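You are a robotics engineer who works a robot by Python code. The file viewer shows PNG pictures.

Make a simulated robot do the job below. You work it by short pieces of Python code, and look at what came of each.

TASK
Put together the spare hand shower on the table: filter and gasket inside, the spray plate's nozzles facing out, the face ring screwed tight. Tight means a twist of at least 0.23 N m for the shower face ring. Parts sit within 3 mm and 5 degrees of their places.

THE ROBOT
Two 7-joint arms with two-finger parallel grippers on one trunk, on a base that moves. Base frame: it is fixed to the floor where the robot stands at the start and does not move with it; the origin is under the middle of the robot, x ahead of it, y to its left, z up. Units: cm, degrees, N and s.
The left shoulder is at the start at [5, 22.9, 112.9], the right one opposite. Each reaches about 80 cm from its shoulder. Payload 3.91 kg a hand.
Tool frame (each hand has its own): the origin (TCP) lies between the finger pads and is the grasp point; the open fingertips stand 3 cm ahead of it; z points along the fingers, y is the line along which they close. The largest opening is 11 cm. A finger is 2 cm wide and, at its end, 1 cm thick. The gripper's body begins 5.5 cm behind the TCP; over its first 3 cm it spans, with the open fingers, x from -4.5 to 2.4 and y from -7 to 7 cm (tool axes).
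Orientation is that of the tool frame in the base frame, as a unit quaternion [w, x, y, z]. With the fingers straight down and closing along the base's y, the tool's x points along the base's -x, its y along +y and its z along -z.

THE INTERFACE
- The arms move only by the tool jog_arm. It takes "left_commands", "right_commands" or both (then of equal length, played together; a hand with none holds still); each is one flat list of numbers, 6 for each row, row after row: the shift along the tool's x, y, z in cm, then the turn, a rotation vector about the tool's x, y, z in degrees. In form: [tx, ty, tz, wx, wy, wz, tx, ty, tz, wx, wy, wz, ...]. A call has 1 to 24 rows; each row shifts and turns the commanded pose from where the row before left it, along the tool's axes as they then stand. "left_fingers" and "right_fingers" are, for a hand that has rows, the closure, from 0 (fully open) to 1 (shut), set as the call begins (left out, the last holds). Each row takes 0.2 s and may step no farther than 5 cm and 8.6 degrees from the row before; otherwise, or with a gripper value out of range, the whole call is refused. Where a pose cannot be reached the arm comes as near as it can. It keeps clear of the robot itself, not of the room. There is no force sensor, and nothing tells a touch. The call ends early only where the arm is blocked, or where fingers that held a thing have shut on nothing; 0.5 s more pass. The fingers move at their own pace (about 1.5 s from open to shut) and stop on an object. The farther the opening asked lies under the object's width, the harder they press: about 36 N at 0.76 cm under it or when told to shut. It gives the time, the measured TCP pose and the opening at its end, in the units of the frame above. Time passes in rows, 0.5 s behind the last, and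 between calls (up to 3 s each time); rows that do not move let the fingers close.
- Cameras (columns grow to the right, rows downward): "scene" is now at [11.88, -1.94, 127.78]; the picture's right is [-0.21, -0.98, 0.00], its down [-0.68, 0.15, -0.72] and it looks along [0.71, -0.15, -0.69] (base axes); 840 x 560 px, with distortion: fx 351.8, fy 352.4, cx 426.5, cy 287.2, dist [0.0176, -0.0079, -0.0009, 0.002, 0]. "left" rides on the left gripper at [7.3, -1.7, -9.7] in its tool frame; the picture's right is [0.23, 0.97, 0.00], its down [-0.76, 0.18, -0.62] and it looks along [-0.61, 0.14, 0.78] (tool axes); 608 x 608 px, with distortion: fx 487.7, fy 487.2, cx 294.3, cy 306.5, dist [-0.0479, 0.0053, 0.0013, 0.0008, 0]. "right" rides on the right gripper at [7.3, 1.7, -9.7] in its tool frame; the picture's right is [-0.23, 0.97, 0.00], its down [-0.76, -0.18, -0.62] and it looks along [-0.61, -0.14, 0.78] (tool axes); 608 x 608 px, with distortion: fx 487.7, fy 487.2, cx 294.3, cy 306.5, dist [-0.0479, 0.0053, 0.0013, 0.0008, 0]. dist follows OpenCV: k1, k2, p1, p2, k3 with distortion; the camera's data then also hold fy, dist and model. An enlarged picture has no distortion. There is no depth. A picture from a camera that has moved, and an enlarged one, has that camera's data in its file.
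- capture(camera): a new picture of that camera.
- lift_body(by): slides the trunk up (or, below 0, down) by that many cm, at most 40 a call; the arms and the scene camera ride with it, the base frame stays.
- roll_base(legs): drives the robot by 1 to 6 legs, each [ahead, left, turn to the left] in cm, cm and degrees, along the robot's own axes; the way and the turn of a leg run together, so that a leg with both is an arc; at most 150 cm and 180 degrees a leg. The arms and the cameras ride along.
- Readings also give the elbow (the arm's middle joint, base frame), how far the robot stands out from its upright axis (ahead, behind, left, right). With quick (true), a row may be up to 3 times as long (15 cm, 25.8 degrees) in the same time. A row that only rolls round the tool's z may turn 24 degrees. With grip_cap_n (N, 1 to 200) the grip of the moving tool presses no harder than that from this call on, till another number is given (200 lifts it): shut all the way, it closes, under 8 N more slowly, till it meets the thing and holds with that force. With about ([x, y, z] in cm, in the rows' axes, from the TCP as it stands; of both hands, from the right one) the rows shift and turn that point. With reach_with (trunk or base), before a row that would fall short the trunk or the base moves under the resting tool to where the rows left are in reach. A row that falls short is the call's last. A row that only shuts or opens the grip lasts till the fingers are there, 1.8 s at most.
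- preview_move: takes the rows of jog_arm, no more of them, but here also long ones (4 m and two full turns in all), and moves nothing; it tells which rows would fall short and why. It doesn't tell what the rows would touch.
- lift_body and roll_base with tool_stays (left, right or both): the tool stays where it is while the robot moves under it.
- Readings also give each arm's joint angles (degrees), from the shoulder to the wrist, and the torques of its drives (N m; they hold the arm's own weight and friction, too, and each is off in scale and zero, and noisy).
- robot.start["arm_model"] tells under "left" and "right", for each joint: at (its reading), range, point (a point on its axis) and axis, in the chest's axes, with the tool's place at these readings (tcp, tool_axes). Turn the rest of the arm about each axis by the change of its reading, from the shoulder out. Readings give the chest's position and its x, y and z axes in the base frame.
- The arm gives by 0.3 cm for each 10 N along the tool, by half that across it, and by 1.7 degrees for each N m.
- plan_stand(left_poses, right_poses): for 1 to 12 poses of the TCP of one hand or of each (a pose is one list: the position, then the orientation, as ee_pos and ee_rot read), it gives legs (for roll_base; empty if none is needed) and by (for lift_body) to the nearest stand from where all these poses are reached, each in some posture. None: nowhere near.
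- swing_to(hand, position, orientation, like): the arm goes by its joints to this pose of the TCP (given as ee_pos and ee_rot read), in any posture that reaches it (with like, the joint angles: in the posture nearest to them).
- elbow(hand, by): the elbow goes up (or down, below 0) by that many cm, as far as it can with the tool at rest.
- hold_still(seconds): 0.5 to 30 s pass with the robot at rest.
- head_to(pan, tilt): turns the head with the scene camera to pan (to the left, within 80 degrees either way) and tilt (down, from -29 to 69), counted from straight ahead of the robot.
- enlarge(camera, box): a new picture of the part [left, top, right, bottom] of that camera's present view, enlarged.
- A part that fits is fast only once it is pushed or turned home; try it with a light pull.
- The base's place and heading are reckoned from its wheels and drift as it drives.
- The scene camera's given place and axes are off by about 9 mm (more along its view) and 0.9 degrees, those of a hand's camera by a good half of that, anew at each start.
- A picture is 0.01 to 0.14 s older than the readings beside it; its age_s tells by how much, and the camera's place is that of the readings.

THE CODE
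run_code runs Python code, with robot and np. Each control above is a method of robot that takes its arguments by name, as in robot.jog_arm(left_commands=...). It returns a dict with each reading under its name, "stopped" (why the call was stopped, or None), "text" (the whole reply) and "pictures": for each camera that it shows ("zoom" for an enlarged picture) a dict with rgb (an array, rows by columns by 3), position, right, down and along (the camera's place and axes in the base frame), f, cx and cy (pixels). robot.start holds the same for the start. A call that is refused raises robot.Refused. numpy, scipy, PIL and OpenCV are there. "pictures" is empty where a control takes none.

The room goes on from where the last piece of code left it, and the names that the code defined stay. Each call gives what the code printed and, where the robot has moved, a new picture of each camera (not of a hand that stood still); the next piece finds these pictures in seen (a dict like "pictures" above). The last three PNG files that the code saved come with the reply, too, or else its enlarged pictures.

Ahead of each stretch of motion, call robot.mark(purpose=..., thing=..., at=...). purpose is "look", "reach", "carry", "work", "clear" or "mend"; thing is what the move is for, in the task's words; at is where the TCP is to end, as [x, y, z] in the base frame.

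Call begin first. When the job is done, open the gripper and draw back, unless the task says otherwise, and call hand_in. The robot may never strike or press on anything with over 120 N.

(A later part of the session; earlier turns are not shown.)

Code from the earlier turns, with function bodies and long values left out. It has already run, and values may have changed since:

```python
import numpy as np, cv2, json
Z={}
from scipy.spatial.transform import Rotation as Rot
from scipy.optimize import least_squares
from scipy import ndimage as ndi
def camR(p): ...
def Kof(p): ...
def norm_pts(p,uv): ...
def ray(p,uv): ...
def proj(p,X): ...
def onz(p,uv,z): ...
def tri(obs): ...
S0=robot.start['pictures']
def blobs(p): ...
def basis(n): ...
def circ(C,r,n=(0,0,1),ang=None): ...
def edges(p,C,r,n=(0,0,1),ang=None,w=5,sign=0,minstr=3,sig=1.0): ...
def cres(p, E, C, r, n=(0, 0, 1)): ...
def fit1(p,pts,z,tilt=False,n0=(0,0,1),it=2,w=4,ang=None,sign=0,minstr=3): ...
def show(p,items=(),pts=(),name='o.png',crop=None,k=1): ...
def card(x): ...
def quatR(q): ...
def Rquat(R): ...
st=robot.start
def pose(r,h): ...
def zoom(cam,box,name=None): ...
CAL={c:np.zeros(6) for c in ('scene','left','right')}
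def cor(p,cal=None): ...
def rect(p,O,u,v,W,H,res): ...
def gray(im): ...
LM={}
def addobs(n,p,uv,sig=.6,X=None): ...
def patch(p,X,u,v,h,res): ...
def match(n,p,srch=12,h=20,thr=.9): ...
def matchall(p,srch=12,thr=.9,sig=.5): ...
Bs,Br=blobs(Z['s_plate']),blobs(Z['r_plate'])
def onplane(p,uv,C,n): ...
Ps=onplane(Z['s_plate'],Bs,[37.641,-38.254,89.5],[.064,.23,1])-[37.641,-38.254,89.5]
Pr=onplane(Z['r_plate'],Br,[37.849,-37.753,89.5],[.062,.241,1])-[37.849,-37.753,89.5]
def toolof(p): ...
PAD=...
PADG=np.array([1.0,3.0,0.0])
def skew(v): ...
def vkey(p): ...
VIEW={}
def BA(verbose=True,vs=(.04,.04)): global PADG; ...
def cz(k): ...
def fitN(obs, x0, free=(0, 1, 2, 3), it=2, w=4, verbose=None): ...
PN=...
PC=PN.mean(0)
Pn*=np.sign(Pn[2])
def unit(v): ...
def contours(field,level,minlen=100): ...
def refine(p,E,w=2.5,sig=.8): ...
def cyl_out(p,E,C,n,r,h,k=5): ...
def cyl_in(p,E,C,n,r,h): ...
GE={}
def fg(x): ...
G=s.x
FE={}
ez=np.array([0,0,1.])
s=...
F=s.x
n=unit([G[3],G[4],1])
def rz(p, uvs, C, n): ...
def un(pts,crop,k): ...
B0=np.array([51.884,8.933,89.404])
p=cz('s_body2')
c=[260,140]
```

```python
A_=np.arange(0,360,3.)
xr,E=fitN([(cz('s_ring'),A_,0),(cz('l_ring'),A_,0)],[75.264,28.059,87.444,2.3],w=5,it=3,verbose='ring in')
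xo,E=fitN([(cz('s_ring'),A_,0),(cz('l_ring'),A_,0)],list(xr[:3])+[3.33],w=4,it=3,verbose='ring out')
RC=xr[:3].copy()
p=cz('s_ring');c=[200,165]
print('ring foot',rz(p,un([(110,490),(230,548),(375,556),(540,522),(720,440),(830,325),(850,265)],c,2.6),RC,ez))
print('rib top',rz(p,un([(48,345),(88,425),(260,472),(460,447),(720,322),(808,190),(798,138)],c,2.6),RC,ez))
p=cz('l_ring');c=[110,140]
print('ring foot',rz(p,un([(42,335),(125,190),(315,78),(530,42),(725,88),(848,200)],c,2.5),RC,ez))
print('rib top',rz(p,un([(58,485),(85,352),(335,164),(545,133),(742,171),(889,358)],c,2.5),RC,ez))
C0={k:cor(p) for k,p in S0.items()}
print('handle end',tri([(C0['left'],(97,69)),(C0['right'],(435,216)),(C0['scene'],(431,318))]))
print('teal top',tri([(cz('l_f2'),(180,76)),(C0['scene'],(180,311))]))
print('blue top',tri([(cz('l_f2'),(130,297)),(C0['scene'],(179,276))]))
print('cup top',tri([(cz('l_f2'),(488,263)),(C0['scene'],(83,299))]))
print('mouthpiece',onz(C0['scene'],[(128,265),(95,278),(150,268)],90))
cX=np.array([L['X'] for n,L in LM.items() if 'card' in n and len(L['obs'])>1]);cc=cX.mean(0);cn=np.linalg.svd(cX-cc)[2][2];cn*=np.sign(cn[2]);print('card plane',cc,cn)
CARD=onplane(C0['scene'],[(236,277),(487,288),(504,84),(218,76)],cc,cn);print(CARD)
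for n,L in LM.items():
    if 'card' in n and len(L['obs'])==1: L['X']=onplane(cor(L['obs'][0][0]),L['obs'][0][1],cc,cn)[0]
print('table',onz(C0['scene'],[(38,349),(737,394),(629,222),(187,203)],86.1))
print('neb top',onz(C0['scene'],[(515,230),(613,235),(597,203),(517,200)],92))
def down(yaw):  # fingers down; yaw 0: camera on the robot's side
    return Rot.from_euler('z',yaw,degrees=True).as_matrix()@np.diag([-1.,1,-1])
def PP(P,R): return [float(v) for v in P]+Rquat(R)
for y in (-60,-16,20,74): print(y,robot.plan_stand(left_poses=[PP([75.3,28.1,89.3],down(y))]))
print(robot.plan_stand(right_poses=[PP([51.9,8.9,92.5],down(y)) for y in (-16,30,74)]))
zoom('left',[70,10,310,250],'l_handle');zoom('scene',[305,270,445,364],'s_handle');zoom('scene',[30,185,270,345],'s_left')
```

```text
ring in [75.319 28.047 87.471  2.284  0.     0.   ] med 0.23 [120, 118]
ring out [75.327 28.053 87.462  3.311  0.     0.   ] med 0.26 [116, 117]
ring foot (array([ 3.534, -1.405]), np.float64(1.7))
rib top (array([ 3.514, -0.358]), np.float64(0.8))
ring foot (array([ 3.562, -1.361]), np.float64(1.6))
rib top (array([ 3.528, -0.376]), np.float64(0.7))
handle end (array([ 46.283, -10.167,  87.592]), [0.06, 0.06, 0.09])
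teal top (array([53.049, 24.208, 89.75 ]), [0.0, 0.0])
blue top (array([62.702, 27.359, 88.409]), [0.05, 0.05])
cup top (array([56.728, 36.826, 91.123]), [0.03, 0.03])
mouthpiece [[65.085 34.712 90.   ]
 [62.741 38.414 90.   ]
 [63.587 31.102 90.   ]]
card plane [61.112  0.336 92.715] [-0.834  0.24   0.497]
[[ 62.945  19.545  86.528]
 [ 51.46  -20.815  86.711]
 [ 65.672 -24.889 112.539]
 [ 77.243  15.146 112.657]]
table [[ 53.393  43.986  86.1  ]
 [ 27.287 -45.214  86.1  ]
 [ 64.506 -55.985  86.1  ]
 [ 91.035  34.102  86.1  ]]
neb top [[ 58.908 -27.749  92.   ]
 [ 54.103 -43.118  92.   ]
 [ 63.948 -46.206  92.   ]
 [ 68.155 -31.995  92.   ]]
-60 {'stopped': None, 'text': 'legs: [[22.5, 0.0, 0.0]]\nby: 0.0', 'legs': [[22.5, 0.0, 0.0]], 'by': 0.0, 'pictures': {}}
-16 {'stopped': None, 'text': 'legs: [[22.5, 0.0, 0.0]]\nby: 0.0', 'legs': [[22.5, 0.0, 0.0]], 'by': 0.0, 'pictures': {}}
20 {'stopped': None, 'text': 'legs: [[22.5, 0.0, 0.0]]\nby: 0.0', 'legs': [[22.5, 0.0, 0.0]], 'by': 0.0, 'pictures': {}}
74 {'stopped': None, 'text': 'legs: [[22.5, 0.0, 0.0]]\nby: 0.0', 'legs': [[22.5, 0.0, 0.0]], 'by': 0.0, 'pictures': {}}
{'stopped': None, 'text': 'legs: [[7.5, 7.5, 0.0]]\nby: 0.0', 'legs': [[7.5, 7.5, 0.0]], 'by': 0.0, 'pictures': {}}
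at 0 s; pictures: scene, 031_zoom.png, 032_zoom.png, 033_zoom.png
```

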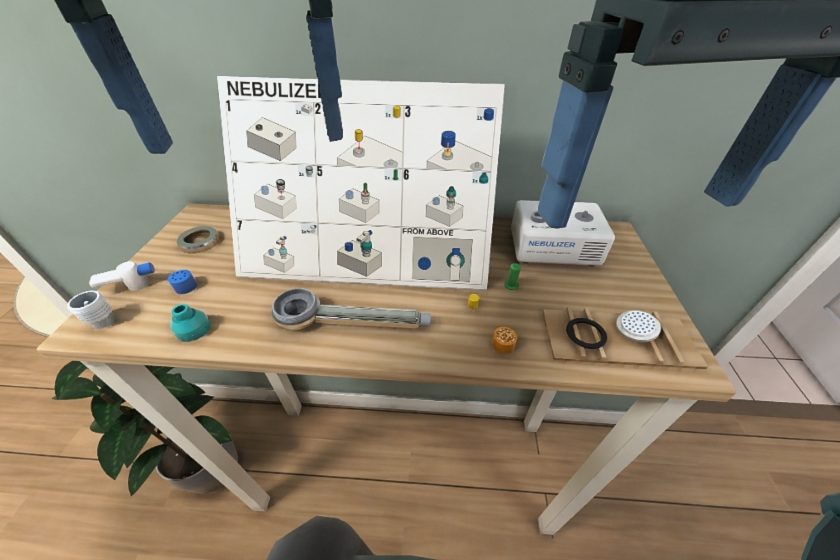

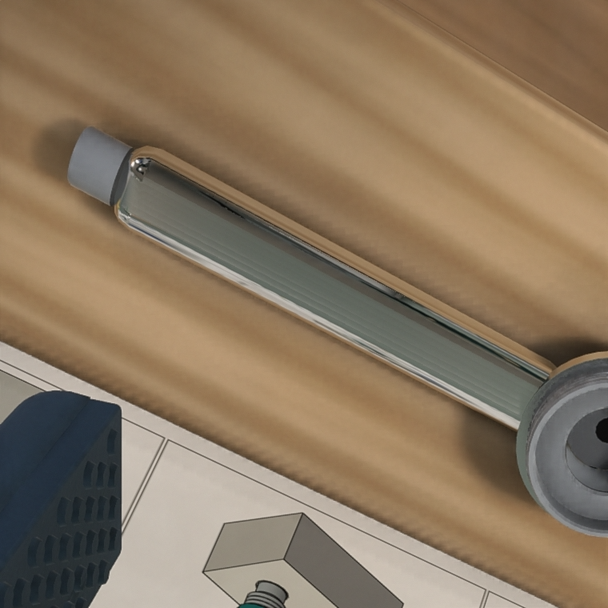

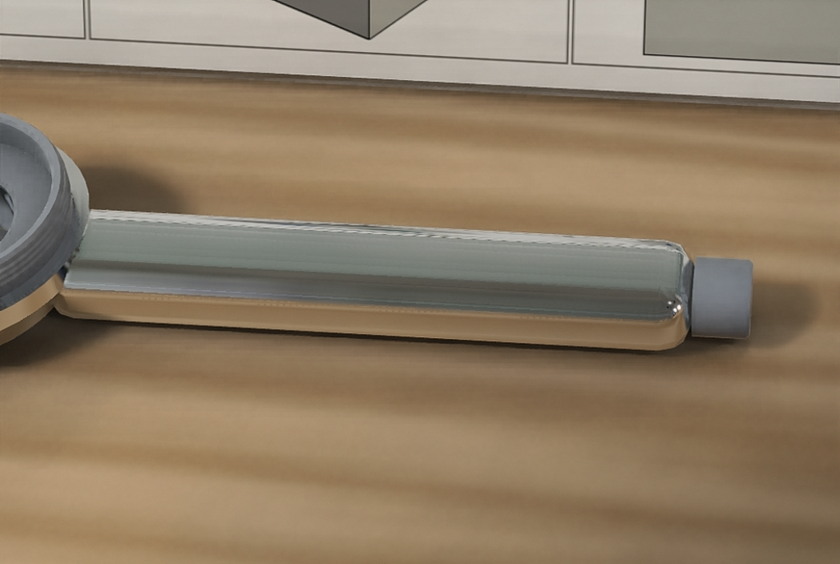

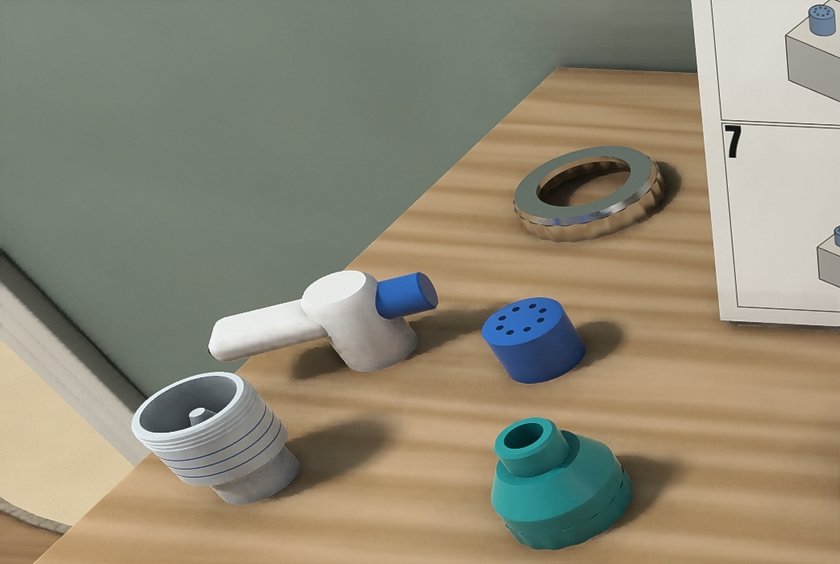

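```python
AM=robot.start['arm_model']
def fk(h,q):
    m=AM[h];R=np.eye(3);t=np.zeros(3);pts=[]
    for a,p,dq in zip(m['axis'],m['point'],np.asarray(q)-m['at']):
        p=np.array(p);pts.append(R@p+t);Q=Rot.from_rotvec(unit(a)*np.radians(dq)).as_matrix();t=R@(p-Q@p)+t;R=R@Q
    return R@m['tcp']+t,R@np.array(m['tool_axes']).T,np.array(pts)
def ik(h,P,R,q0,chest,wm=.02):
    cp,cR=chest;Pc=cR.T@(np.asarray(P)-cp);Rc=cR.T@R;rg=np.array(AM[h]['range']);mid=rg.mean(1);hw=np.ptp(rg,axis=1)/2
    def f(q):
        p,r,_=fk(h,q);return np.r_[(p-Pc)*3,np.degrees(Rot.from_matrix(r@Rc.T).as_rotvec()),((q-mid)/hw)**3*.5,(q-q0)*.001]
    s=least_squares(f,np.clip(q0,rg[:,0]+.1,rg[:,1]-.1),bounds=(rg[:,0],rg[:,1]));return s.x,np.linalg.norm(s.fun[:6]),cR@fk(h,s.x)[2][3]+cp
TH=-16.3;Rt=Rot.from_euler('z',TH,degrees=True).as_matrix();tn,tl=Rt[:,0],Rt[:,1]
def rotv(v,deg): return Rot.from_rotvec(unit(v)*np.radians(deg)).as_matrix()
def tiltto(R,n):
    z=R[:,2];t=-unit(n);a=np.cross(z,t);return (Rot.from_rotvec(unit(a)*np.arctan2(np.linalg.norm(a),z@t)).as_matrix() if np.linalg.norm(a)>1e-9 else np.eye(3))@R
for dz in (0,7):
    ch=(tn*8.5+tl*13+[0,0,113+dz],Rt);print('dz',dz)
    q=np.array(st['right_joint angles'])
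    for nm,P,R in [('filter',[40.6,-19.4,90.4],down(TH)),('body',[51.9,8.9,92.5],down(TH)),('body+30',[51.9,8.9,92.5],down(TH+30)),('gasket',[39.1,-31,90.5],down(TH)),('plate',PC+Pn*2.6,tiltto(down(TH),Pn)),('handle',B0-tl*15+[0,0,-.5],rotv(tn,30)@down(TH+90))]:
        q,e,el=ik('right',P,R,q,ch);print(' R',nm,q.round(0),round(e,2),el.round(0))
    q=np.array(st['left_joint angles'])
    for nm,P,R in [('ring',RC+[0,0,2],down(TH)),('ring-45',RC+[0,0,2],down(TH-45))]+[(y,B0+[0,0,2.5],down(TH+y)) for y in (0,60,0,-90,-180,-240)]:
        q,e,el=ik('left',P,R,q,ch);print(' L',nm,q.round(0),round(e,2),el.round(0))
print((rotv(tn,30)@down(TH+90)))
```

```text
dz 0
 R filter [  91.   56.  -99.  126.  -94.   83. -110.] 0.0 [ 21. -42. 113.]
 R body [  97.   -3. -100.   86.  -83.   80.  -92.] 0.0 [ 41. -19. 116.]
 R body+30 [  96.   -3. -100.   86.  -83.   81. -122.] 0.0 [ 41. -19. 116.]
 R gasket [  85.   74.  -91.  120.  -94.   86. -134.] 0.0 [ 12. -44. 112.]
 R plate [  91.   73.  -99.  114. -103.   93. -139.] 0.0 [ 13. -44. 113.]
 R handle [ 123.   20. -147.  122.  -95.    8. -172.] 7.72 [ 32. -30. 128.]
 L ring [ 86.  47. -91.  69.  89. -85.  22.] 0.0 [ 51.  45. 111.]
 L ring-45 [ 85.  47. -91.  69.  88. -85. -23.] 0.0 [ 51.  45. 111.]
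 L 0 [  95.   35. -100.  115.   91.  -82.   80.] 0.0 [ 53.  39. 115.]
 L 60 [  96.   35. -100.  115.   91.  -82.  140.] 0.0 [ 53.  39. 115.]
 L 0 [  95.   35. -100.  115.   91.  -82.   80.] 0.0 [ 53.  39. 115.]
 L -90 [  95.   35. -100.  115.   91.  -82.  -10.] 0.0 [ 53.  39. 115.]
 L -180 [  95.   35. -100.  115.   91.  -82. -100.] 0.0 [ 53.  39. 115.]
 L -240 [  95.   35. -100.  115.   91.  -82. -160.] 0.0 [ 53.  39. 115.]
dz 7
 R filter [  78.   55.  -98.  123. -106.   79. -110.] 0.0 [ 22. -42. 116.]
 R body [  86.   -3. -101.   84.  -93.   79.  -92.] 0.0 [ 41. -18. 117.]
 R body+30 [  86.   -3. -101.   84.  -93.   79. -122.] 0.0 [ 41. -18. 118.]
 R gasket [  72.   71.  -90.  117. -103.   78. -133.] 0.0 [ 13. -44. 116.]
 R plate [  78.   71.  -96.  110. -110.   85. -137.] 0.0 [ 13. -44. 117.]
 R handle [ 111.   19. -147.  115. -102.    7. -172.] 4.5 [ 35. -30. 129.]
 L ring [ 75.  45. -86.  65.  83. -79.  20.] 0.0 [ 50.  44. 114.]
 L ring-45 [ 75.  45. -85.  65.  83. -80. -25.] 0.0 [ 50.  44. 114.]
 L 0 [ 82.  34. -99. 112.  79. -81.  79.] 0.0 [ 53.  39. 116.]
 L 60 [ 80.  35. -96. 112.  78. -82. 139.] 0.0 [ 53.  39. 115.]
 L 0 [ 83.  34. -99. 112.  79. -80.  79.] 0.0 [ 53.  38. 116.]
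 L -90 [ 83.  34. -99. 112.  80. -80. -11.] 0.0 [ 53.  38. 116.]
 L -180 [  84.   34. -100.  112.   80.  -80. -100.] 0.0 [ 53.  38. 117.]
 L -240 [  87.   34. -104.  112.   82.  -77. -160.] 0.0 [ 53.  38. 118.]
[[-0.243 -0.96   0.14 ]
 [-0.831  0.281  0.48 ]
 [-0.5   -0.    -0.866]]
at 0 s; pictures: none, as the robot has not moved
```

```python
robot.mark(purpose='reach',thing='filter',at=[40.6,-19.4,90.5])
r=robot.roll_base(legs=[[10.3,11.7,-16.3]]);print(r['text']);LAST=r
```

```text
t: 1.8
left_ee_pos: [52.69, 2.61, 119.09]
left_ee_rot: [0.0, 0.145, 0.989, 0.0]
left_width: 11.01
left_joint angles: [123.9, 19.4, -89.1, 84.9, 121.5, -104.2, 69.8]
left_joint torques: [13.59, 0.06, 5.87, -3.4, 0.01, 0.15, -0.04]
left_elbow: [49.29, 31.43, 129.6]
right_ee_pos: [34.25, -17.27, 117.57]
right_ee_rot: [0.001, 0.145, 0.989, 0.0]
right_width: 10.99
right_joint angles: [115.4, 50.4, -67.9, 119.8, -52.0, 115.2, -98.6]
right_joint torques: [8.78, -2.05, 3.94, -2.1, -0.04, 0.05, -0.01]
right_elbow: [21.42, -40.46, 122.64]
trunk travel left (down, up): [-34.9, 15.4]
robot x, y, heading: [11.45, 9.96, -17.1]
stands out: [45.8, 29.5, 37.2, 52.3]
chest position: [11.61, 9.88, 112.9]
chest axes: [[0.9579, -0.2871, 0.0005], [0.2871, 0.9579, 0.0005], [-0.0007, -0.0004, 1.0]]
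head pan, tilt: [-12.2, 43.7]
at 2 s; pictures: scene, right, left
```

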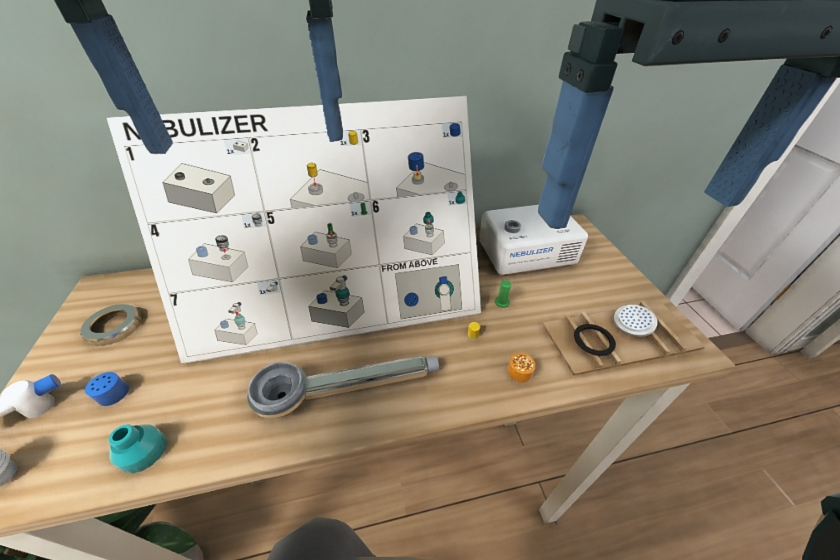

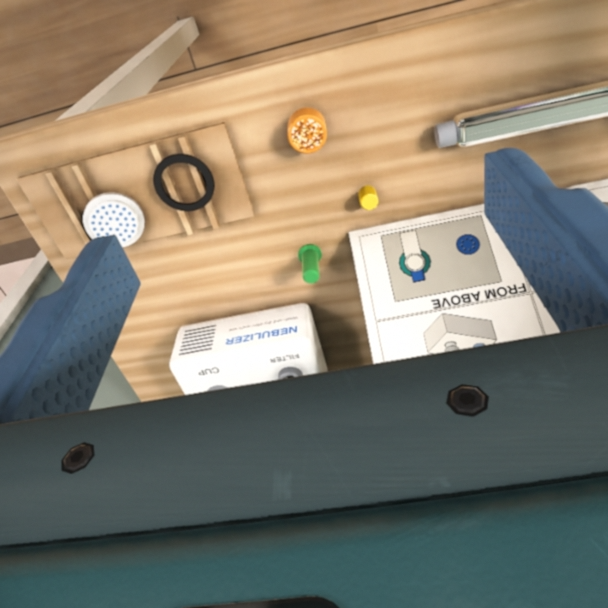

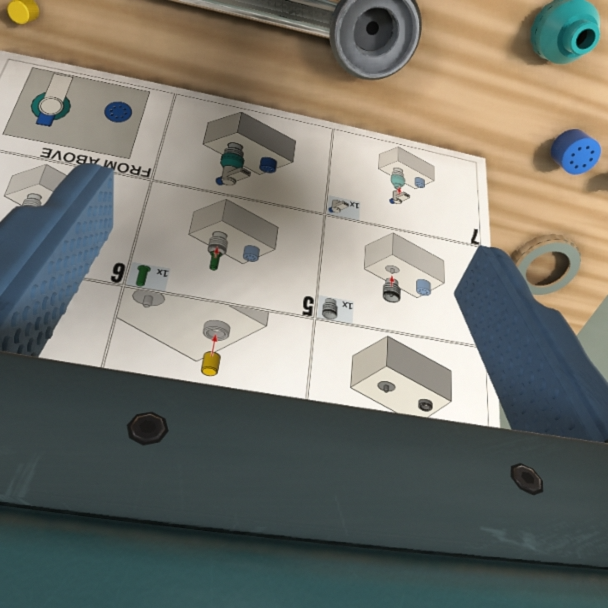

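```python
for p in list(Z.values())+list(S0.values()): p['old']=True
ODO=np.zeros(3);OC=np.array([50.,0,0])
def odo(X,o=None):
    o=ODO if o is None else o;Q=Rot.from_euler('z',o[2],degrees=True).as_matrix();return (np.asarray(X)-OC)@Q.T+OC+[o[0],o[1],0],Q
def cor(p,view=True):
    c=CAL[p['cam']]+(VIEW.get(vkey(p),0) if view else 0);R=camR(p);q=dict(p);o=p['position']+R@c[:3];R2=R@Rot.from_rotvec(np.radians(c[3:])).as_matrix()
    if p.get('old'): o,Q=odo(o);R2=Q@R2
    q['position']=o;q['right'],q['down'],q['along']=R2.T;return q
def BA(verbose=True,vs=(.05,.06)):
    global PADG,ODO
    names=[n for n,L in LM.items() if len({vkey(o[0]) for o in L['obs']})>1 and not L.get('off')]
    cams=['scene','left','right'];views={};li=[];vi=[];q=[];w=[]
    def vid(p):
        k=vkey(p)
        if k not in views: views[k]=(len(views),cams.index(p['cam']),p['position'],camR(p),bool(p.get('old')))
        return views[k][0]
    for i,n in enumerate(names):
        for p,uv,sg in LM[n]['obs']: li.append(i);vi.append(vid(p));q.append(norm_pts(p,uv)[0]);w.append(p['f']/sg)
    li,vi,q,w=map(np.array,(li,vi,q,w))
    pv=np.array([vid(a[0]) for a in PAD]);pq=np.array([norm_pts(a[0],a[5])[0] for a in PAD]);pw=np.array([a[0]['f']/a[6] for a in PAD])
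    own=np.array([a[0]['cam']!='scene' and np.linalg.norm(toolof(a[0])[0]-a[1][0])<.5 for a in PAD])
    V=list(views.values());vc=np.array([v[1] for v in V]);vp=np.array([v[2] for v in V]);vR=np.array([v[3] for v in V]);old=np.array([v[4] for v in V]);nv=len(V)
    def poses(x,noise=True,od=True):
        c=x[:18].reshape(3,6)[vc]+(x[24:].reshape(nv,6) if noise else 0)
        o,R=vp+np.einsum('nij,nj->ni',vR,c[:,:3]),vR@Rot.from_rotvec(np.radians(c[:,3:])).as_matrix()
        if od: o[old],Q=odo(o[old],x[21:24]);R[old]=Q@R[old]
        return o,R
    X0=np.array([LM[n]['X'] for n in names]);dep=np.linalg.norm(X0[li]-vp[vi],axis=1);rw=np.ones(len(li))
    def pts(o,R):
        d=np.einsum('nij,nj->ni',R[vi],np.c_[q,np.ones(len(q))]);d/=np.linalg.norm(d,axis=1,keepdims=True)
        M=(np.eye(3)-d[:,:,None]*d[:,None,:])*((rw*w/dep)**2)[:,None,None]
        A=np.zeros((len(names),3,3))+1e-1*np.eye(3);b=1e-1*X0.copy();np.add.at(A,li,M);np.add.at(b,li,np.einsum('nij,nj->ni',M,o[vi]))
        return np.linalg.solve(A,b[...,None])[...,0]
    pri=np.r_[[.6,.6,1.2,.6,.6,.6],[.35,.35,.5,.35,.35,.35]*2]
    def parts(x):
        o,R=poses(x);X=pts(o,R);Y=np.einsum('nji,nj->ni',R[vi],X[li]-o[vi]);r1=(Y[:,:2]/Y[:,2:]-q)*w[:,None]
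        g=x[18:21];PX=np.array([a[1][0]+a[1][1]@[a[3]*g[0],a[4]*(a[2]/2+g[2]),g[1]] for a in PAD])
        o,R=poses(x,True,False);o0,R0=poses(x,False,False);oo=np.where(own[:,None],o0[pv],o[pv]);RR=np.where(own[:,None,None],R0[pv],R[pv])
        Y=np.einsum('nji,nj->ni',RR,PX-oo);r2=(Y[:,:2]/Y[:,2:]-pq)*pw[:,None]
        return X,r1,r2
    def f(x):
        X,r1,r2=parts(x)
        return np.concatenate([(r1*rw[:,None]).ravel(),r2.ravel(),x[:18]/pri,(x[18:21]-[1,3,0])/[.08,.05,.04],x[21:24]/1.5,(x[24:].reshape(nv,6)/np.repeat(vs,3)).ravel()])
    x=np.r_[np.concatenate([CAL[c] for c in cams]),PADG,ODO,np.concatenate([VIEW.get(k,np.zeros(6)) for k in views])]
    for it in range(4):
        s=least_squares(f,x,max_nfev=4);x=s.x;X,r1,r2=parts(x);e=np.linalg.norm(r1,axis=1);rw=1/np.sqrt(1+(e/1.5)**2)
    sd=np.sqrt(np.diag(np.linalg.inv(s.jac.T@s.jac)))
    for i,c in enumerate(cams): CAL[c]=x[6*i:6*i+6].copy()
    PADG=x[18:21].copy();ODO=x[21:24].copy()
    for k,v in zip(views,x[24:].reshape(nv,6)): VIEW[k]=v.copy()
    for n,xx in zip(names,X): LM[n]['X']=xx
    cX=np.array([LM[n]['X'] for n in names if 'card' in n]);cc=np.median(cX,0);cc=cX.mean(0);cn=np.linalg.svd(cX-cc)[2][2]
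    for n,L in LM.items():
        if 'card' in n and n not in names: L['X']=onplane(cor(L['obs'][0][0]),L['obs'][0][1],cc,cn)[0]
    if verbose:
        for i,c in enumerate(cams): print(c,CAL[c],'sd',sd[6*i:6*i+6].round(2))
        print('odo',ODO,'pad',PADG,'n',len(names),len(li),'views',nv,'med',np.median(e).round(2),'bad',(e>3).sum(),'padres',np.linalg.norm(r2,axis=1).round(1),'view rms',x[24:].reshape(nv,6).std(0))
def cap(cam):
    p=robot.capture(camera=cam)['pictures'][cam];p['cam']=cam;return p
def zat(cam,X,size,name=None):
    # enlarge a box `size` cm wide round the point X
    p=cor(cap(cam));uv=proj(p,X)[0];d=(np.asarray(X)-p['position'])@p['along'];H,W=p['rgb'].shape[:2]
    w=min(max(size*p['f']/d,W/6),W);h=w*H/W;x0=np.clip(uv[0]-w/2,0,W-w);y0=np.clip(uv[1]-h/2,0,H-h)
    return zoom(cam,[x0,y0,x0+w,y0+h],name)
def nozzles(p,tol=.28):
    B=blobs2(p);q=cor(p);ns=[n for n in LM if n.startswith('noz')];C=np.mean([LM[n]['X'] for n in ns],0);P=onplane(q,B,C,Pn);c=0
    ok=np.linalg.norm(P-C,axis=1)<3.5;P=P[ok];B=B[ok]
    sh=(P.mean(0)-PCn()) if len(P)==36 else 0
    for n in ns:
        d=np.linalg.norm(P-sh-LM[n]['X'],axis=1)
        if d.min()<tol: addobs(n,p,B[d.argmin()],.4);c+=1
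    return len(P),c
def blobs2(p):
    im=p['rgb'].astype(float); m=(im[...,2]-im[...,0]>45)&(im[...,2]>125)
    n,lab,stt,cen=cv2.connectedComponentsWithStats(m.astype(np.uint8));a=stt[1:,4];cen=cen[1:];md=np.median(a[a>30]);return cen[(a>.6*md)&(a<1.6*md)]
def PCn(): return np.mean([tri([(cz('s_plate'),Bs[i]),(cz('r_plate'),Br[np.linalg.norm(Pr-Ps[i],axis=1).argmin()])])[0] for i in range(36)],0)
# filter-top texture as a landmark
addobs('ftop',Z['r_filter'],proj(cz('r_filter'),[40.571,-19.42,88.15])[0],.5,X=[40.571,-19.42,88.15]);LM['ftop'].update(u=np.array([1.,0,0]),v=np.array([0,1.,0]),res=25)
addobs('ftop',Z['s_filter'],match('ftop',Z['s_filter'],thr=.7),.5)
addobs('blue',Z['s_left'],proj(cz('s_left'),[62.702,27.359,88.409])[0],.5,X=[62.702,27.359,88.409]);LM['blue'].update(u=np.array([1.,0,0]),v=np.array([0,1.,0]),res=21)
new=[zoom('scene',[150,225,360,365],'s2_c1'),zoom('scene',[280,200,490,340],'s2_c2'),zoom('left',[220,70,500,350],'l2_c1'),zoom('left',[0,40,280,320],'l2_c2'),zoom('right',[340,180,560,400],'r2_c')]
new+=[zat('scene',F[:3],5,'s2_filter'),zat('right',F[:3],5,'r2_filter')]
for p in new: print(matchall(p,30,.85),end=' ')
print(nozzles(zat('scene',PC,6,'s2_plate')))
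BA()
for p in new: print(matchall(p,10,.9),end=' ')
print(nozzles(zat('right',PC,6,'r2_plate'),.1))
BA()
zat('scene',B0,6,'s2_body');zat('left',B0,8,'l2_body');zat('scene',RC,6,'s2_ring');zat('left',RC,6,'l2_ring');
```

```text
38 44 34 29 13 1 1 (36, 6)
scene [-0.127  0.065  1.831 -0.144  0.303 -0.205] sd [0.08 0.09 0.08 0.15 0.11 0.09]
left [-0.214  0.11  -0.219  0.142  0.238  0.221] sd [0.04 0.05 0.08 0.14 0.13 0.08]
right [-0.142  0.414 -0.109 -0.006  0.15   0.192] sd [0.04 0.05 0.08 0.15 0.12 0.08]
odo [-0.102 -0.121 -0.089] pad [0.984 3.007 0.032] n 76 302 views 6 med 0.15 bad 1 padres [0.4 0.8 0.3 0.9 0.2 0.3 0.3 0.6 0.2 0.6 0.5 0.8 0.7] view rms [0.042 0.012 0.008 0.008 0.025 0.024]
38 44 33 29 13 1 1 (32, 5)
scene [-0.11   0.068  1.825 -0.154  0.281 -0.205] sd [0.07 0.09 0.08 0.15 0.11 0.09]
left [-0.221  0.113 -0.222  0.151  0.262  0.22 ] sd [0.04 0.05 0.08 0.14 0.13 0.08]
right [-0.14   0.42  -0.114  0.013  0.142  0.191] sd [0.04 0.05 0.08 0.14 0.11 0.08]
odo [-0.107 -0.119 -0.085] pad [0.984 3.007 0.034] n 76 306 views 6 med 0.14 bad 1 padres [0.4 0.8 0.3 0.9 0.3 0.3 0.3 0.6 0.2 0.6 0.5 0.8 0.7] view rms [0.04  0.013 0.008 0.01  0.026 0.03 ]
at 2 s; pictures: 053_zoom.png, 055_zoom.png, 057_zoom.png
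```

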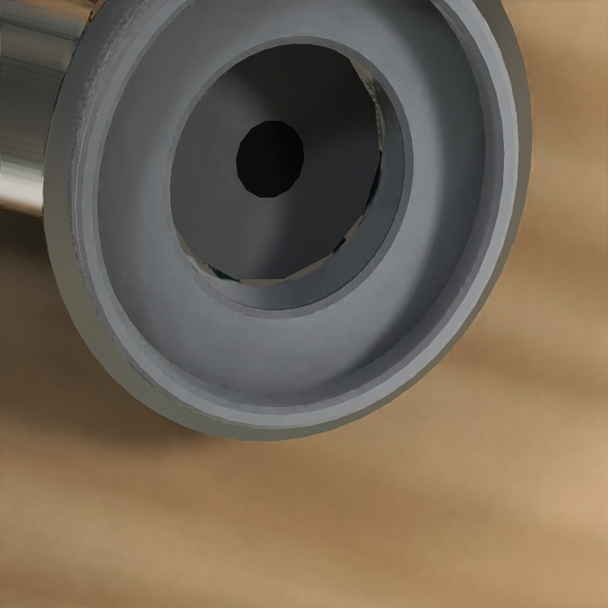

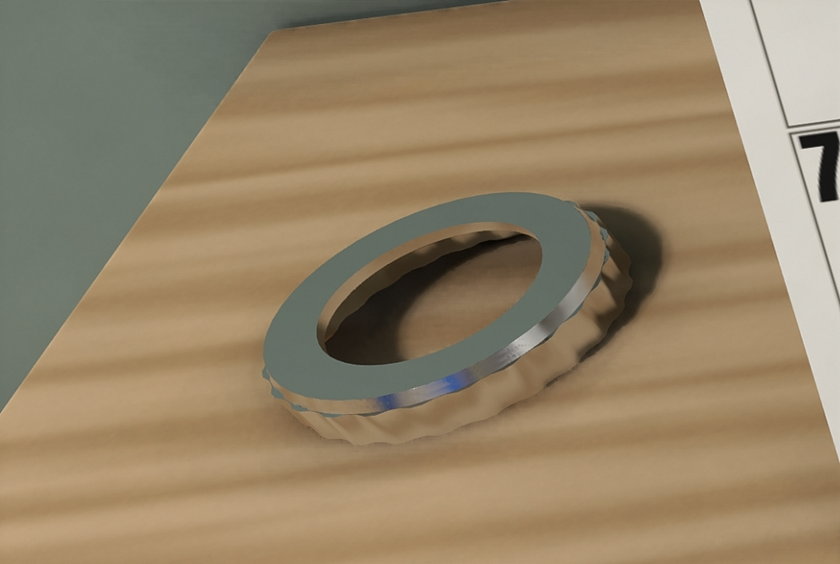

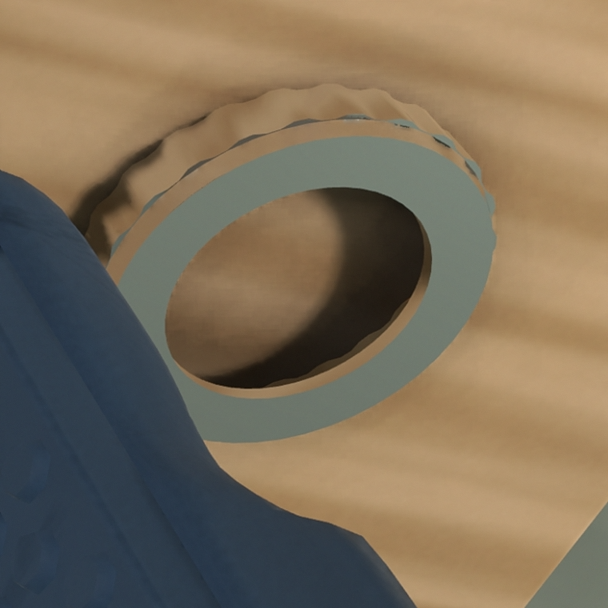

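```python
# body circles: name -> [r, dz, side]  side: 'all','far','near'
BM={'rim':[2.83,0,'all'],'cham':[2.76,-.12,'far'],'ledge':[2.76,-.87,'far'],'well':[1.735,-.87,'all'],'wlow':[1.655,-.95,'all'],'head':[3.42,-1.0,'all'],'hole':[.5,-2.9,'all'],'out':[2.97,-.05,'far']}
def vis_body(p,C,n,key,X):
    o=p['position'];d=o-X
    def radat(dz):
        t=((C+n*dz-X)@n)/(d@n);return np.linalg.norm(X+d*t[:,None]-(C+n*dz),axis=1)
    r,dz,side=BM[key];ok=np.ones(len(X),bool);rad=(X-(C+n*dz))/r;dh=d-np.outer(d@n,n);cosv=(rad*dh).sum(1)/np.linalg.norm(dh,axis=1)
    if side=='far': ok&=cosv<-.35
    if key in('well','wlow','hole','ledge'): ok&=radat(0)<2.72
    if key=='hole': ok&=radat(BM['well'][1])<1.58
    if key=='head': ok&=radat(0)>3.08
    if key=='well': ok&=cosv<.0
    if key=='wlow': ok&=(cosv>-.2)&(radat(BM['well'][1])<BM['well'][0])
    return ok
def body_edges(p,C,n,w,keys=None,mask=None):
    out={};a=np.arange(0,360,3.)
    for k in (keys or BM):
        r,dz,_=BM[k];X=circ(C+n*dz,r,n,a);ok=vis_body(p,C,n,k,X)
        if mask is not None: ok&=mask(p,X)
        if ok.sum(): out[k]=edges(p,C+n*dz,r,n,a[ok],w=w*(2 if k=='hole' else 1),sign={'rim':1,'well':1,'wlow':1,'hole':1}.get(k,0),minstr=1.2)
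    return {k:E for k,E in out.items() if len(E)}
def fit_body(ps,x0,free=(0,1,2),shape=False,ws=(5,3,2),keys=None,mask=None,draw=None):
    x=np.array(x0,float);free=list(free);ks=list(BM)
    for w in ws:
        n=unit([x[3],x[4],1]);Es=[body_edges(p,x[:3],n,w,keys,mask) for p in ps]
        sh0=np.array([BM[k][:2] for k in ks],float)
        def f(y):
            v=x.copy();v[free]=y[:len(free)];sh=y[len(free):].reshape(-1,2) if shape else sh0;n=unit([v[3],v[4],1])
            R=[cres(p,E,v[:3]+n*sh[ks.index(k),1],sh[ks.index(k),0],n) for p,D in zip(ps,Es) for k,E in D.items()]
            return np.concatenate(R+([[sh[0,1]*30]*20] if shape else []))
        s=least_squares(f,np.r_[x[free],sh0.ravel() if shape else []],loss='cauchy',f_scale=.7);x[free]=s.x[:len(free)]
        if shape:
            for k,v in zip(ks,s.x[len(free):].reshape(-1,2)): BM[k][:2]=[round(float(t),3) for t in v]
    print('body',x,'med',np.median(abs(s.fun)).round(2),len(s.fun))
    if draw is not None:
        for i in draw:
            c=proj(ps[i],circ(x[:3]-[0,0,.5],4));lo=np.maximum(c.min(0),0).astype(int);hi=c.max(0).astype(int);n=unit([x[3],x[4],1])
            show(ps[i],[circ(x[:3]+n*BM[k][1],BM[k][0],n)[vis_body(ps[i],x[:3],n,k,circ(x[:3]+n*BM[k][1],BM[k][0],n))] for k in (keys or BM)if vis_body(ps[i],x[:3],n,k,circ(x[:3]+n*BM[k][1],BM[k][0],n)).any()],name=f'body{i}.png',crop=[lo[0],lo[1],hi[0],hi[1]],k=900/(hi[0]-lo[0]))
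    return x
BV=['l_body','s_body2','s2_body','l2_body']
BX=fit_body([cz(k) for k in BV],list(LM['bodyc']['X'])+[0,0],free=range(5),shape=True,ws=(4,3,2,2),draw=[0,2,3]);print(BM)
xr,E=fitN([(cz(k),A_,0) for k in('s_ring','l_ring','s2_ring','l2_ring')],list(odo(RC)[0])+[2.29],w=5,it=3,verbose='ring in');RC=xr[:3].copy()
def refit_parts():
    global G,F,PC,Pn
    s=least_squares(fg,G,loss='cauchy',f_scale=.5);G=s.x;print('gasket',G,np.median(abs(s.fun)))
    s=least_squares(lambda x:np.concatenate([cyl_out(cz(k),E,x[:3],ez,x[3],x[4],15) for k,E in FE.items()]),F,loss='cauchy',f_scale=.5);F=s.x;print('filter',F,np.median(abs(s.fun)),LM['ftop']['X'])
    PN=np.array([tri([(cz('s_plate'),Bs[i]),(cz('r_plate'),Br[np.linalg.norm(Pr-Ps[i],axis=1).argmin()])])[0] for i in range(36)])
    PC=PN.mean(0);Pn=np.linalg.svd(PN-PC)[2][2];Pn*=np.sign(Pn[2]);print('plate',PC,Pn)
refit_parts()
```

```text
body [51.766  8.847 89.28   0.001 -0.002] med 0.24 2081
{'rim': [2.833, -0.0, 'all'], 'cham': [2.747, -0.094, 'far'], 'ledge': [2.755, -0.899, 'far'], 'well': [1.757, -0.905, 'all'], 'wlow': [1.652, -1.012, 'all'], 'head': [3.448, -1.1, 'all'], 'hole': [0.497, -2.828, 'all'], 'out': [3.048, -0.095, 'far']}
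ring in [75.12  27.933 87.387  2.278  0.     0.   ] med 0.23 [120, 117, 118, 117]
gasket [ 38.866 -31.082  87.693   0.01   -0.014   2.681   1.99    0.313] 0.19586763825461848
filter [ 40.364 -19.524  88.053   1.595   2.003] 0.2052296232921141 [ 40.32  -19.522  88.182]
plate [ 38.594 -38.83   88.215] [0.077 0.226 0.971]
at 2 s; pictures: body0.png, body2.png, body3.png
```

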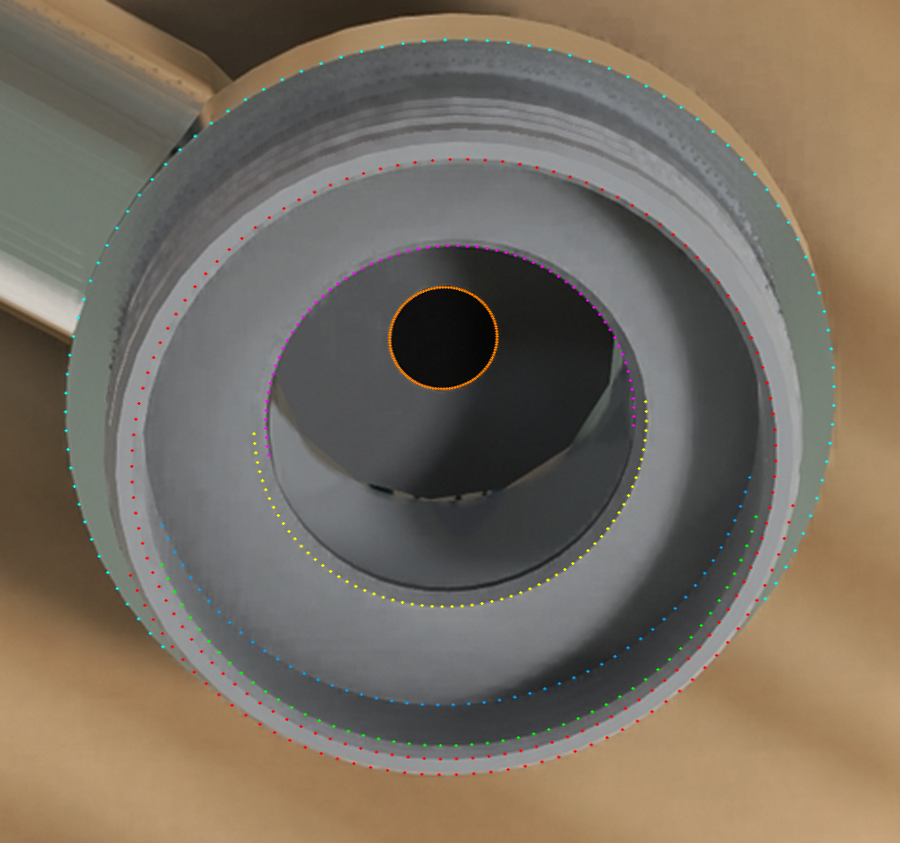

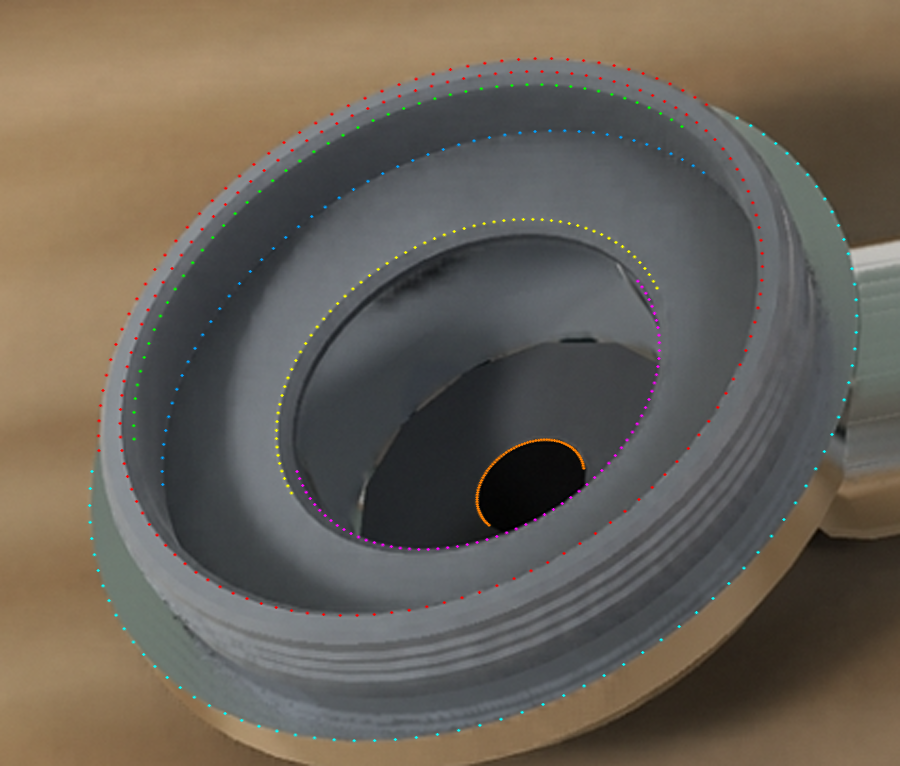

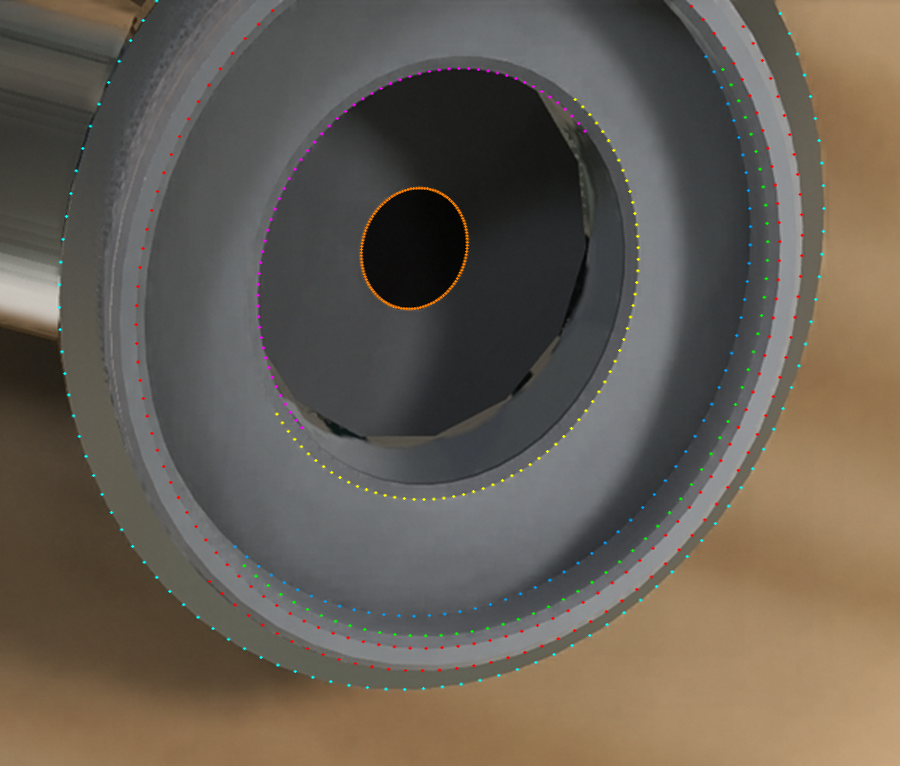

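```python
from scipy.spatial.transform import Slerp
def here(h):
    return toolof(cap(h))
def clos(w): return float(np.clip(1-w/11,0,1))
def dense(P0,R0,wps,blend=3.):
    Ps=[np.asarray(P0,float)]+[np.asarray(w[0],float) for w in wps];Rs=[R0]+[w[1] for w in wps];Q=[];RR=[]
    for i in range(len(wps)):
        rv=Rot.from_matrix(Rs[i+1]@Rs[i].T).as_rotvec();L=max(np.linalg.norm(Ps[i+1]-Ps[i]),np.degrees(np.linalg.norm(rv))*.55);m=max(int(L/.05),2)
        t=np.arange(m)/m;Q.append(Ps[i]+np.outer(t,Ps[i+1]-Ps[i]));RR.append(Rot.from_rotvec(np.outer(t,rv)).as_matrix()@Rs[i])
    Q=np.vstack(Q+[Ps[-1][None]]);RR=np.concatenate(RR+[Rs[-1][None]])
    k=int(blend/.05)
    if len(wps)>1 and k>1:
        V=np.c_[Q,RR.reshape(-1,9)];V=np.pad(V,((k,k),(0,0)),'edge');V=ndi.uniform_filter1d(V,k|1,axis=0,mode='nearest');Q=V[:,:3];U,_,Vt=np.linalg.svd(V[:,3:].reshape(-1,3,3));RR=U@Vt
    ro=Rot.from_matrix(RR);ds=np.maximum(np.linalg.norm(np.diff(Q,axis=0),axis=1),np.degrees((ro[1:]*ro[:-1].inv()).magnitude())*.55)+1e-9
    return np.r_[0,np.cumsum(ds)],Q,ro
def prof(n):
    t=(np.arange(n)+.5)/n;v=np.minimum(1,np.minimum(t/.2,(1-t)/.3)) if n>2 else np.ones(n);return np.r_[0,np.cumsum(v)]/v.sum()
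def rows_of(D,n):
    s,Q,ro=D;u=np.clip(prof(n)*s[-1],0,s[-1]);P=np.stack([np.interp(u,s,Q[:,i]) for i in range(3)],1);R=Slerp(s,ro)(u).as_matrix();out=[]
    for i in range(n): out+=list(R[i].T@(P[i+1]-P[i]))+list(np.degrees(Rot.from_matrix(R[i].T@R[i+1]).as_rotvec()))
    return [float(round(v,4)) for v in out]
CMD={}
def brief(r,hs):
    if r['stopped']: print('STOPPED',r['stopped'])
    for h in hs: print('t',r['t'],h,r[h+'_ee_pos'],'w',r[h+'_width'],'q',r[h+'_joint angles'],'tq',r[h+'_joint torques'],'elb',r[h+'_elbow'],'chest z',r['chest position'][2])
def go(left=None,right=None,lw=None,rw=None,step=4.2,blend=3.,preview=False,nmin=1,**kw):
    global LAST
    W={h:w for h,w in (('left',left),('right',right)) if w is not None}
    D={h:dense(*(CMD.get(h) or here(h)),w,blend) for h,w in W.items()};n=nmin
    while max(d[0][-1] for d in D.values())*np.diff(prof(n)).max()>step: n+=1
    assert n<=24,n
    a={h+'_commands':rows_of(d,n) for h,d in D.items()}
    if preview:
        r=robot.preview_move(**a);print(n,'rows',r['text']);return r
    if lw is not None: a['left_fingers']=clos(lw)
    if rw is not None: a['right_fingers']=clos(rw)
    r=robot.jog_arm(**a,**kw);LAST=r;brief(r,W)
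    for h,w in W.items():
        CMD[h]=None if r['stopped'] else (np.array(w[-1][0],float),w[-1][1]);P,R=here(h)
        print('  ',h,'at',P,'err',P-w[-1][0],np.degrees(Rot.from_matrix(R@w[-1][1].T).as_rotvec()).round(2))
    if r['stopped']: print(r['text'])
    return r
def T(n,l,z): return tn*n+tl*l+ez*z
D0=down(TH)
Lw=[(T(54,41,112),D0),(T(62.5,48,103),D0),(RC+[0,0,7],D0)];Rw=[(F[:3]+[0,0,12],D0),(F[:3]+[0,0,5.3],D0)]
pv=go(Lw,Rw,blend=10,preview=True)
```

```text
15 rows every row is in reach
at 2 s; pictures: scene
```

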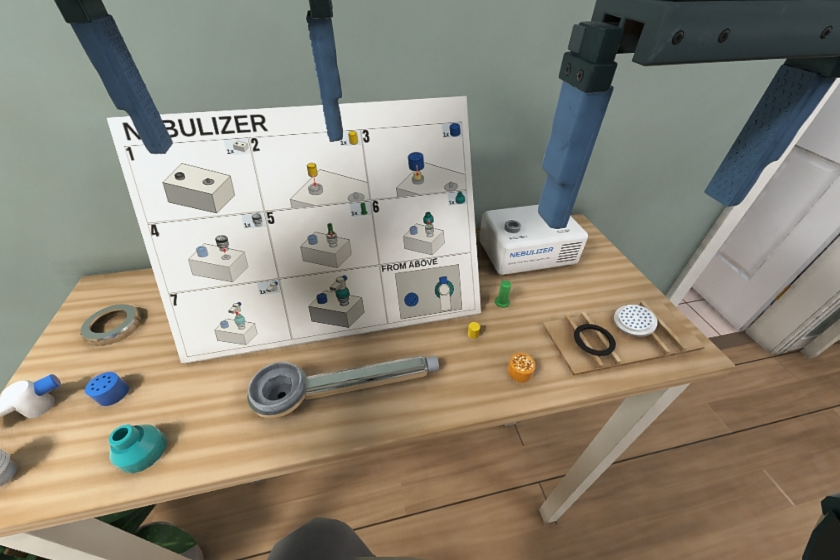

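```python
robot.mark(purpose='reach',thing='filter',at=[40.4,-19.5,90.55])
r=go(Lw,Rw,lw=9.0,rw=5.0,blend=10)
```

```text
t 5.2 left [75.18, 27.72, 94.2] w 9.0 q [97.3, 47.9, -101.8, 70.2, 96.9, -85.5, 22.0] tq [15.2, -0.99, 6.6, -1.17, 0.02, 0.19, -0.06] elb [50.42, 44.78, 115.36] chest z 112.75
t 5.2 right [40.39, -19.51, 93.25] w 5.01 q [91.5, 56.1, -93.0, 126.6, -90.4, 88.1, -109.6] tq [9.63, -0.16, 5.26, 0.65, -0.01, 0.11, -0.03] elb [21.03, -42.46, 113.43] chest z 112.75
   left at [75.254 27.68  94.323] err [ 0.135 -0.253 -0.064] [-0.3   0.07 -0.01]
   right at [ 40.44  -19.629  93.29 ] err [ 0.075 -0.106 -0.063] [ 0.01  0.08 -0.36]
at 5 s; pictures: scene, right, left
```

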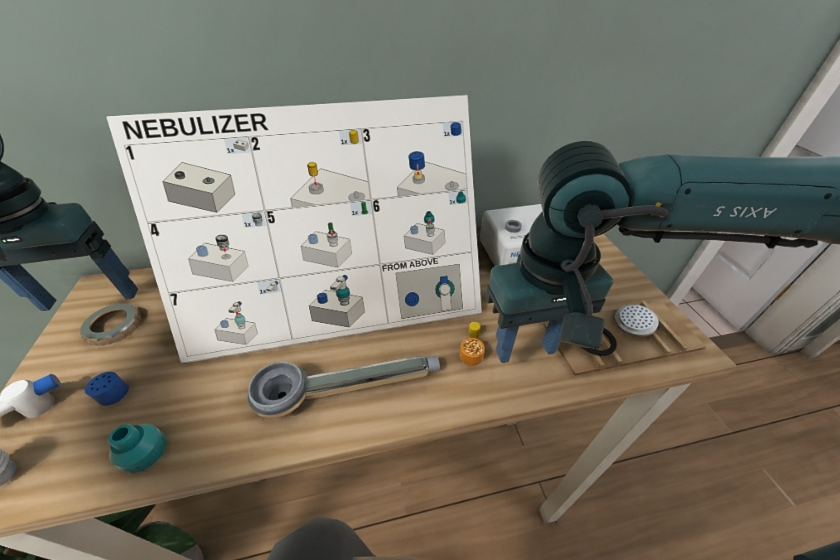

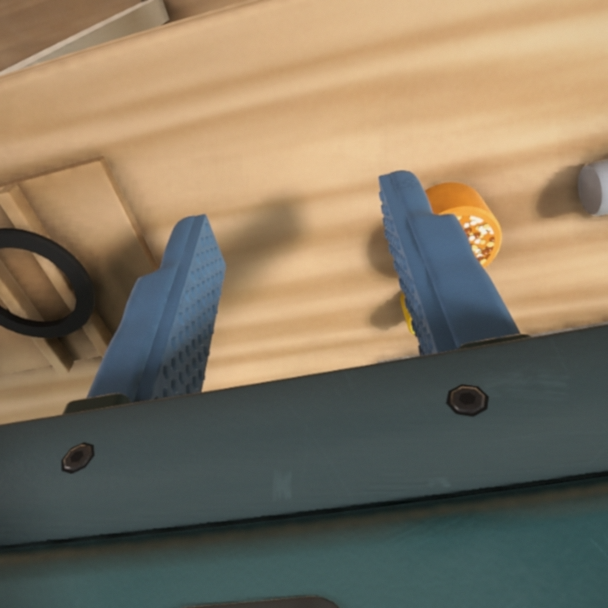

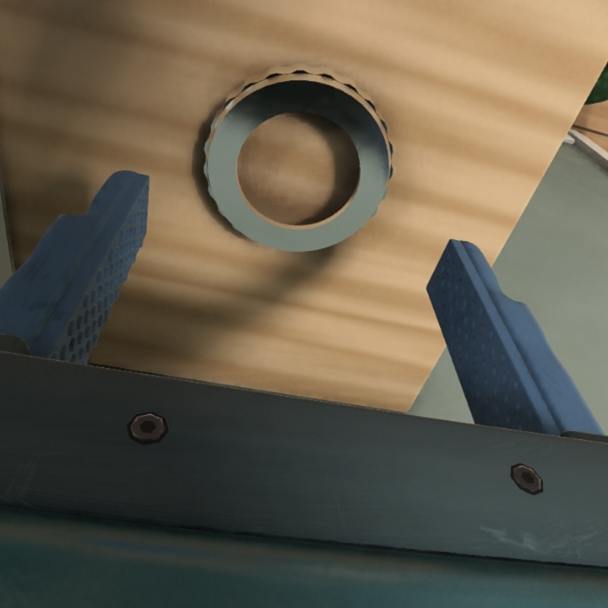

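```python
LM['ftop'].pop('u')
p=cor(cap('scene'));Fg=onz(p,(473,347),88.05)[0];print(Fg,Fg@tn,Fg@tl)
new=[zoom('scene',[150,225,360,365],'s3_c1'),zoom('scene',[280,200,490,340],'s3_c2')]
for p in new: print(matchall(p,12,.9),end=' ')
print(nozzles(zat('scene',PC,6,'s3_plate')))
BA()
zat('scene',B0,6,'s3_body');zat('scene',RC,6,'s3_ring');zat('left',RC,9,'l3_ring')
fit_body([cz('s3_body')],BX,free=(0,1))
xr,E=fitN([(cz(k),A_,0) for k in('s3_ring','l3_ring')],list(RC)+[2.29],w=12,it=3,verbose='ring in')
xr,E=fitN([(cz(k),A_,0) for k in('l3_ring',)],list(RC)+[2.28],free=(0,1,2),w=12,it=3,verbose='ring in (left only)')
zat('scene',Fg,6,'s3_filter');zat('right',Fg,7,'r3_filter');zoom('right',[150,100,450,400],'r3_f');
```

```text
[ 45.518 -15.278  88.05 ] 47.97620621374154 -1.888532305296388
37 42 (30, 4)
scene [-0.121  0.084  1.824 -0.129  0.287 -0.214] sd [0.07 0.09 0.08 0.14 0.11 0.08]
left [-0.215  0.114 -0.229  0.149  0.244  0.219] sd [0.04 0.05 0.08 0.14 0.12 0.08]
right [-0.14   0.419 -0.12   0.004  0.141  0.193] sd [0.04 0.05 0.08 0.14 0.11 0.08]
odo [-0.104 -0.124 -0.088] pad [0.985 3.007 0.036] n 76 389 views 7 med 0.13 bad 1 padres [0.4 0.8 0.3 0.9 0.2 0.3 0.3 0.6 0.2 0.5 0.5 0.8 0.7] view rms [0.039 0.012 0.008 0.009 0.023 0.029]
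body [51.77   8.824 89.28   0.001 -0.002] med 0.15 498
ring in [75.102 27.884 87.415  2.276  0.     0.   ] med 0.15 [117, 15]
ring in (left only) [75.495 27.607 86.087  2.28   0.     0.   ] med 0.45 [39]
at 5 s; pictures: 080_zoom.png, 082_zoom.png, 083_zoom.png
```

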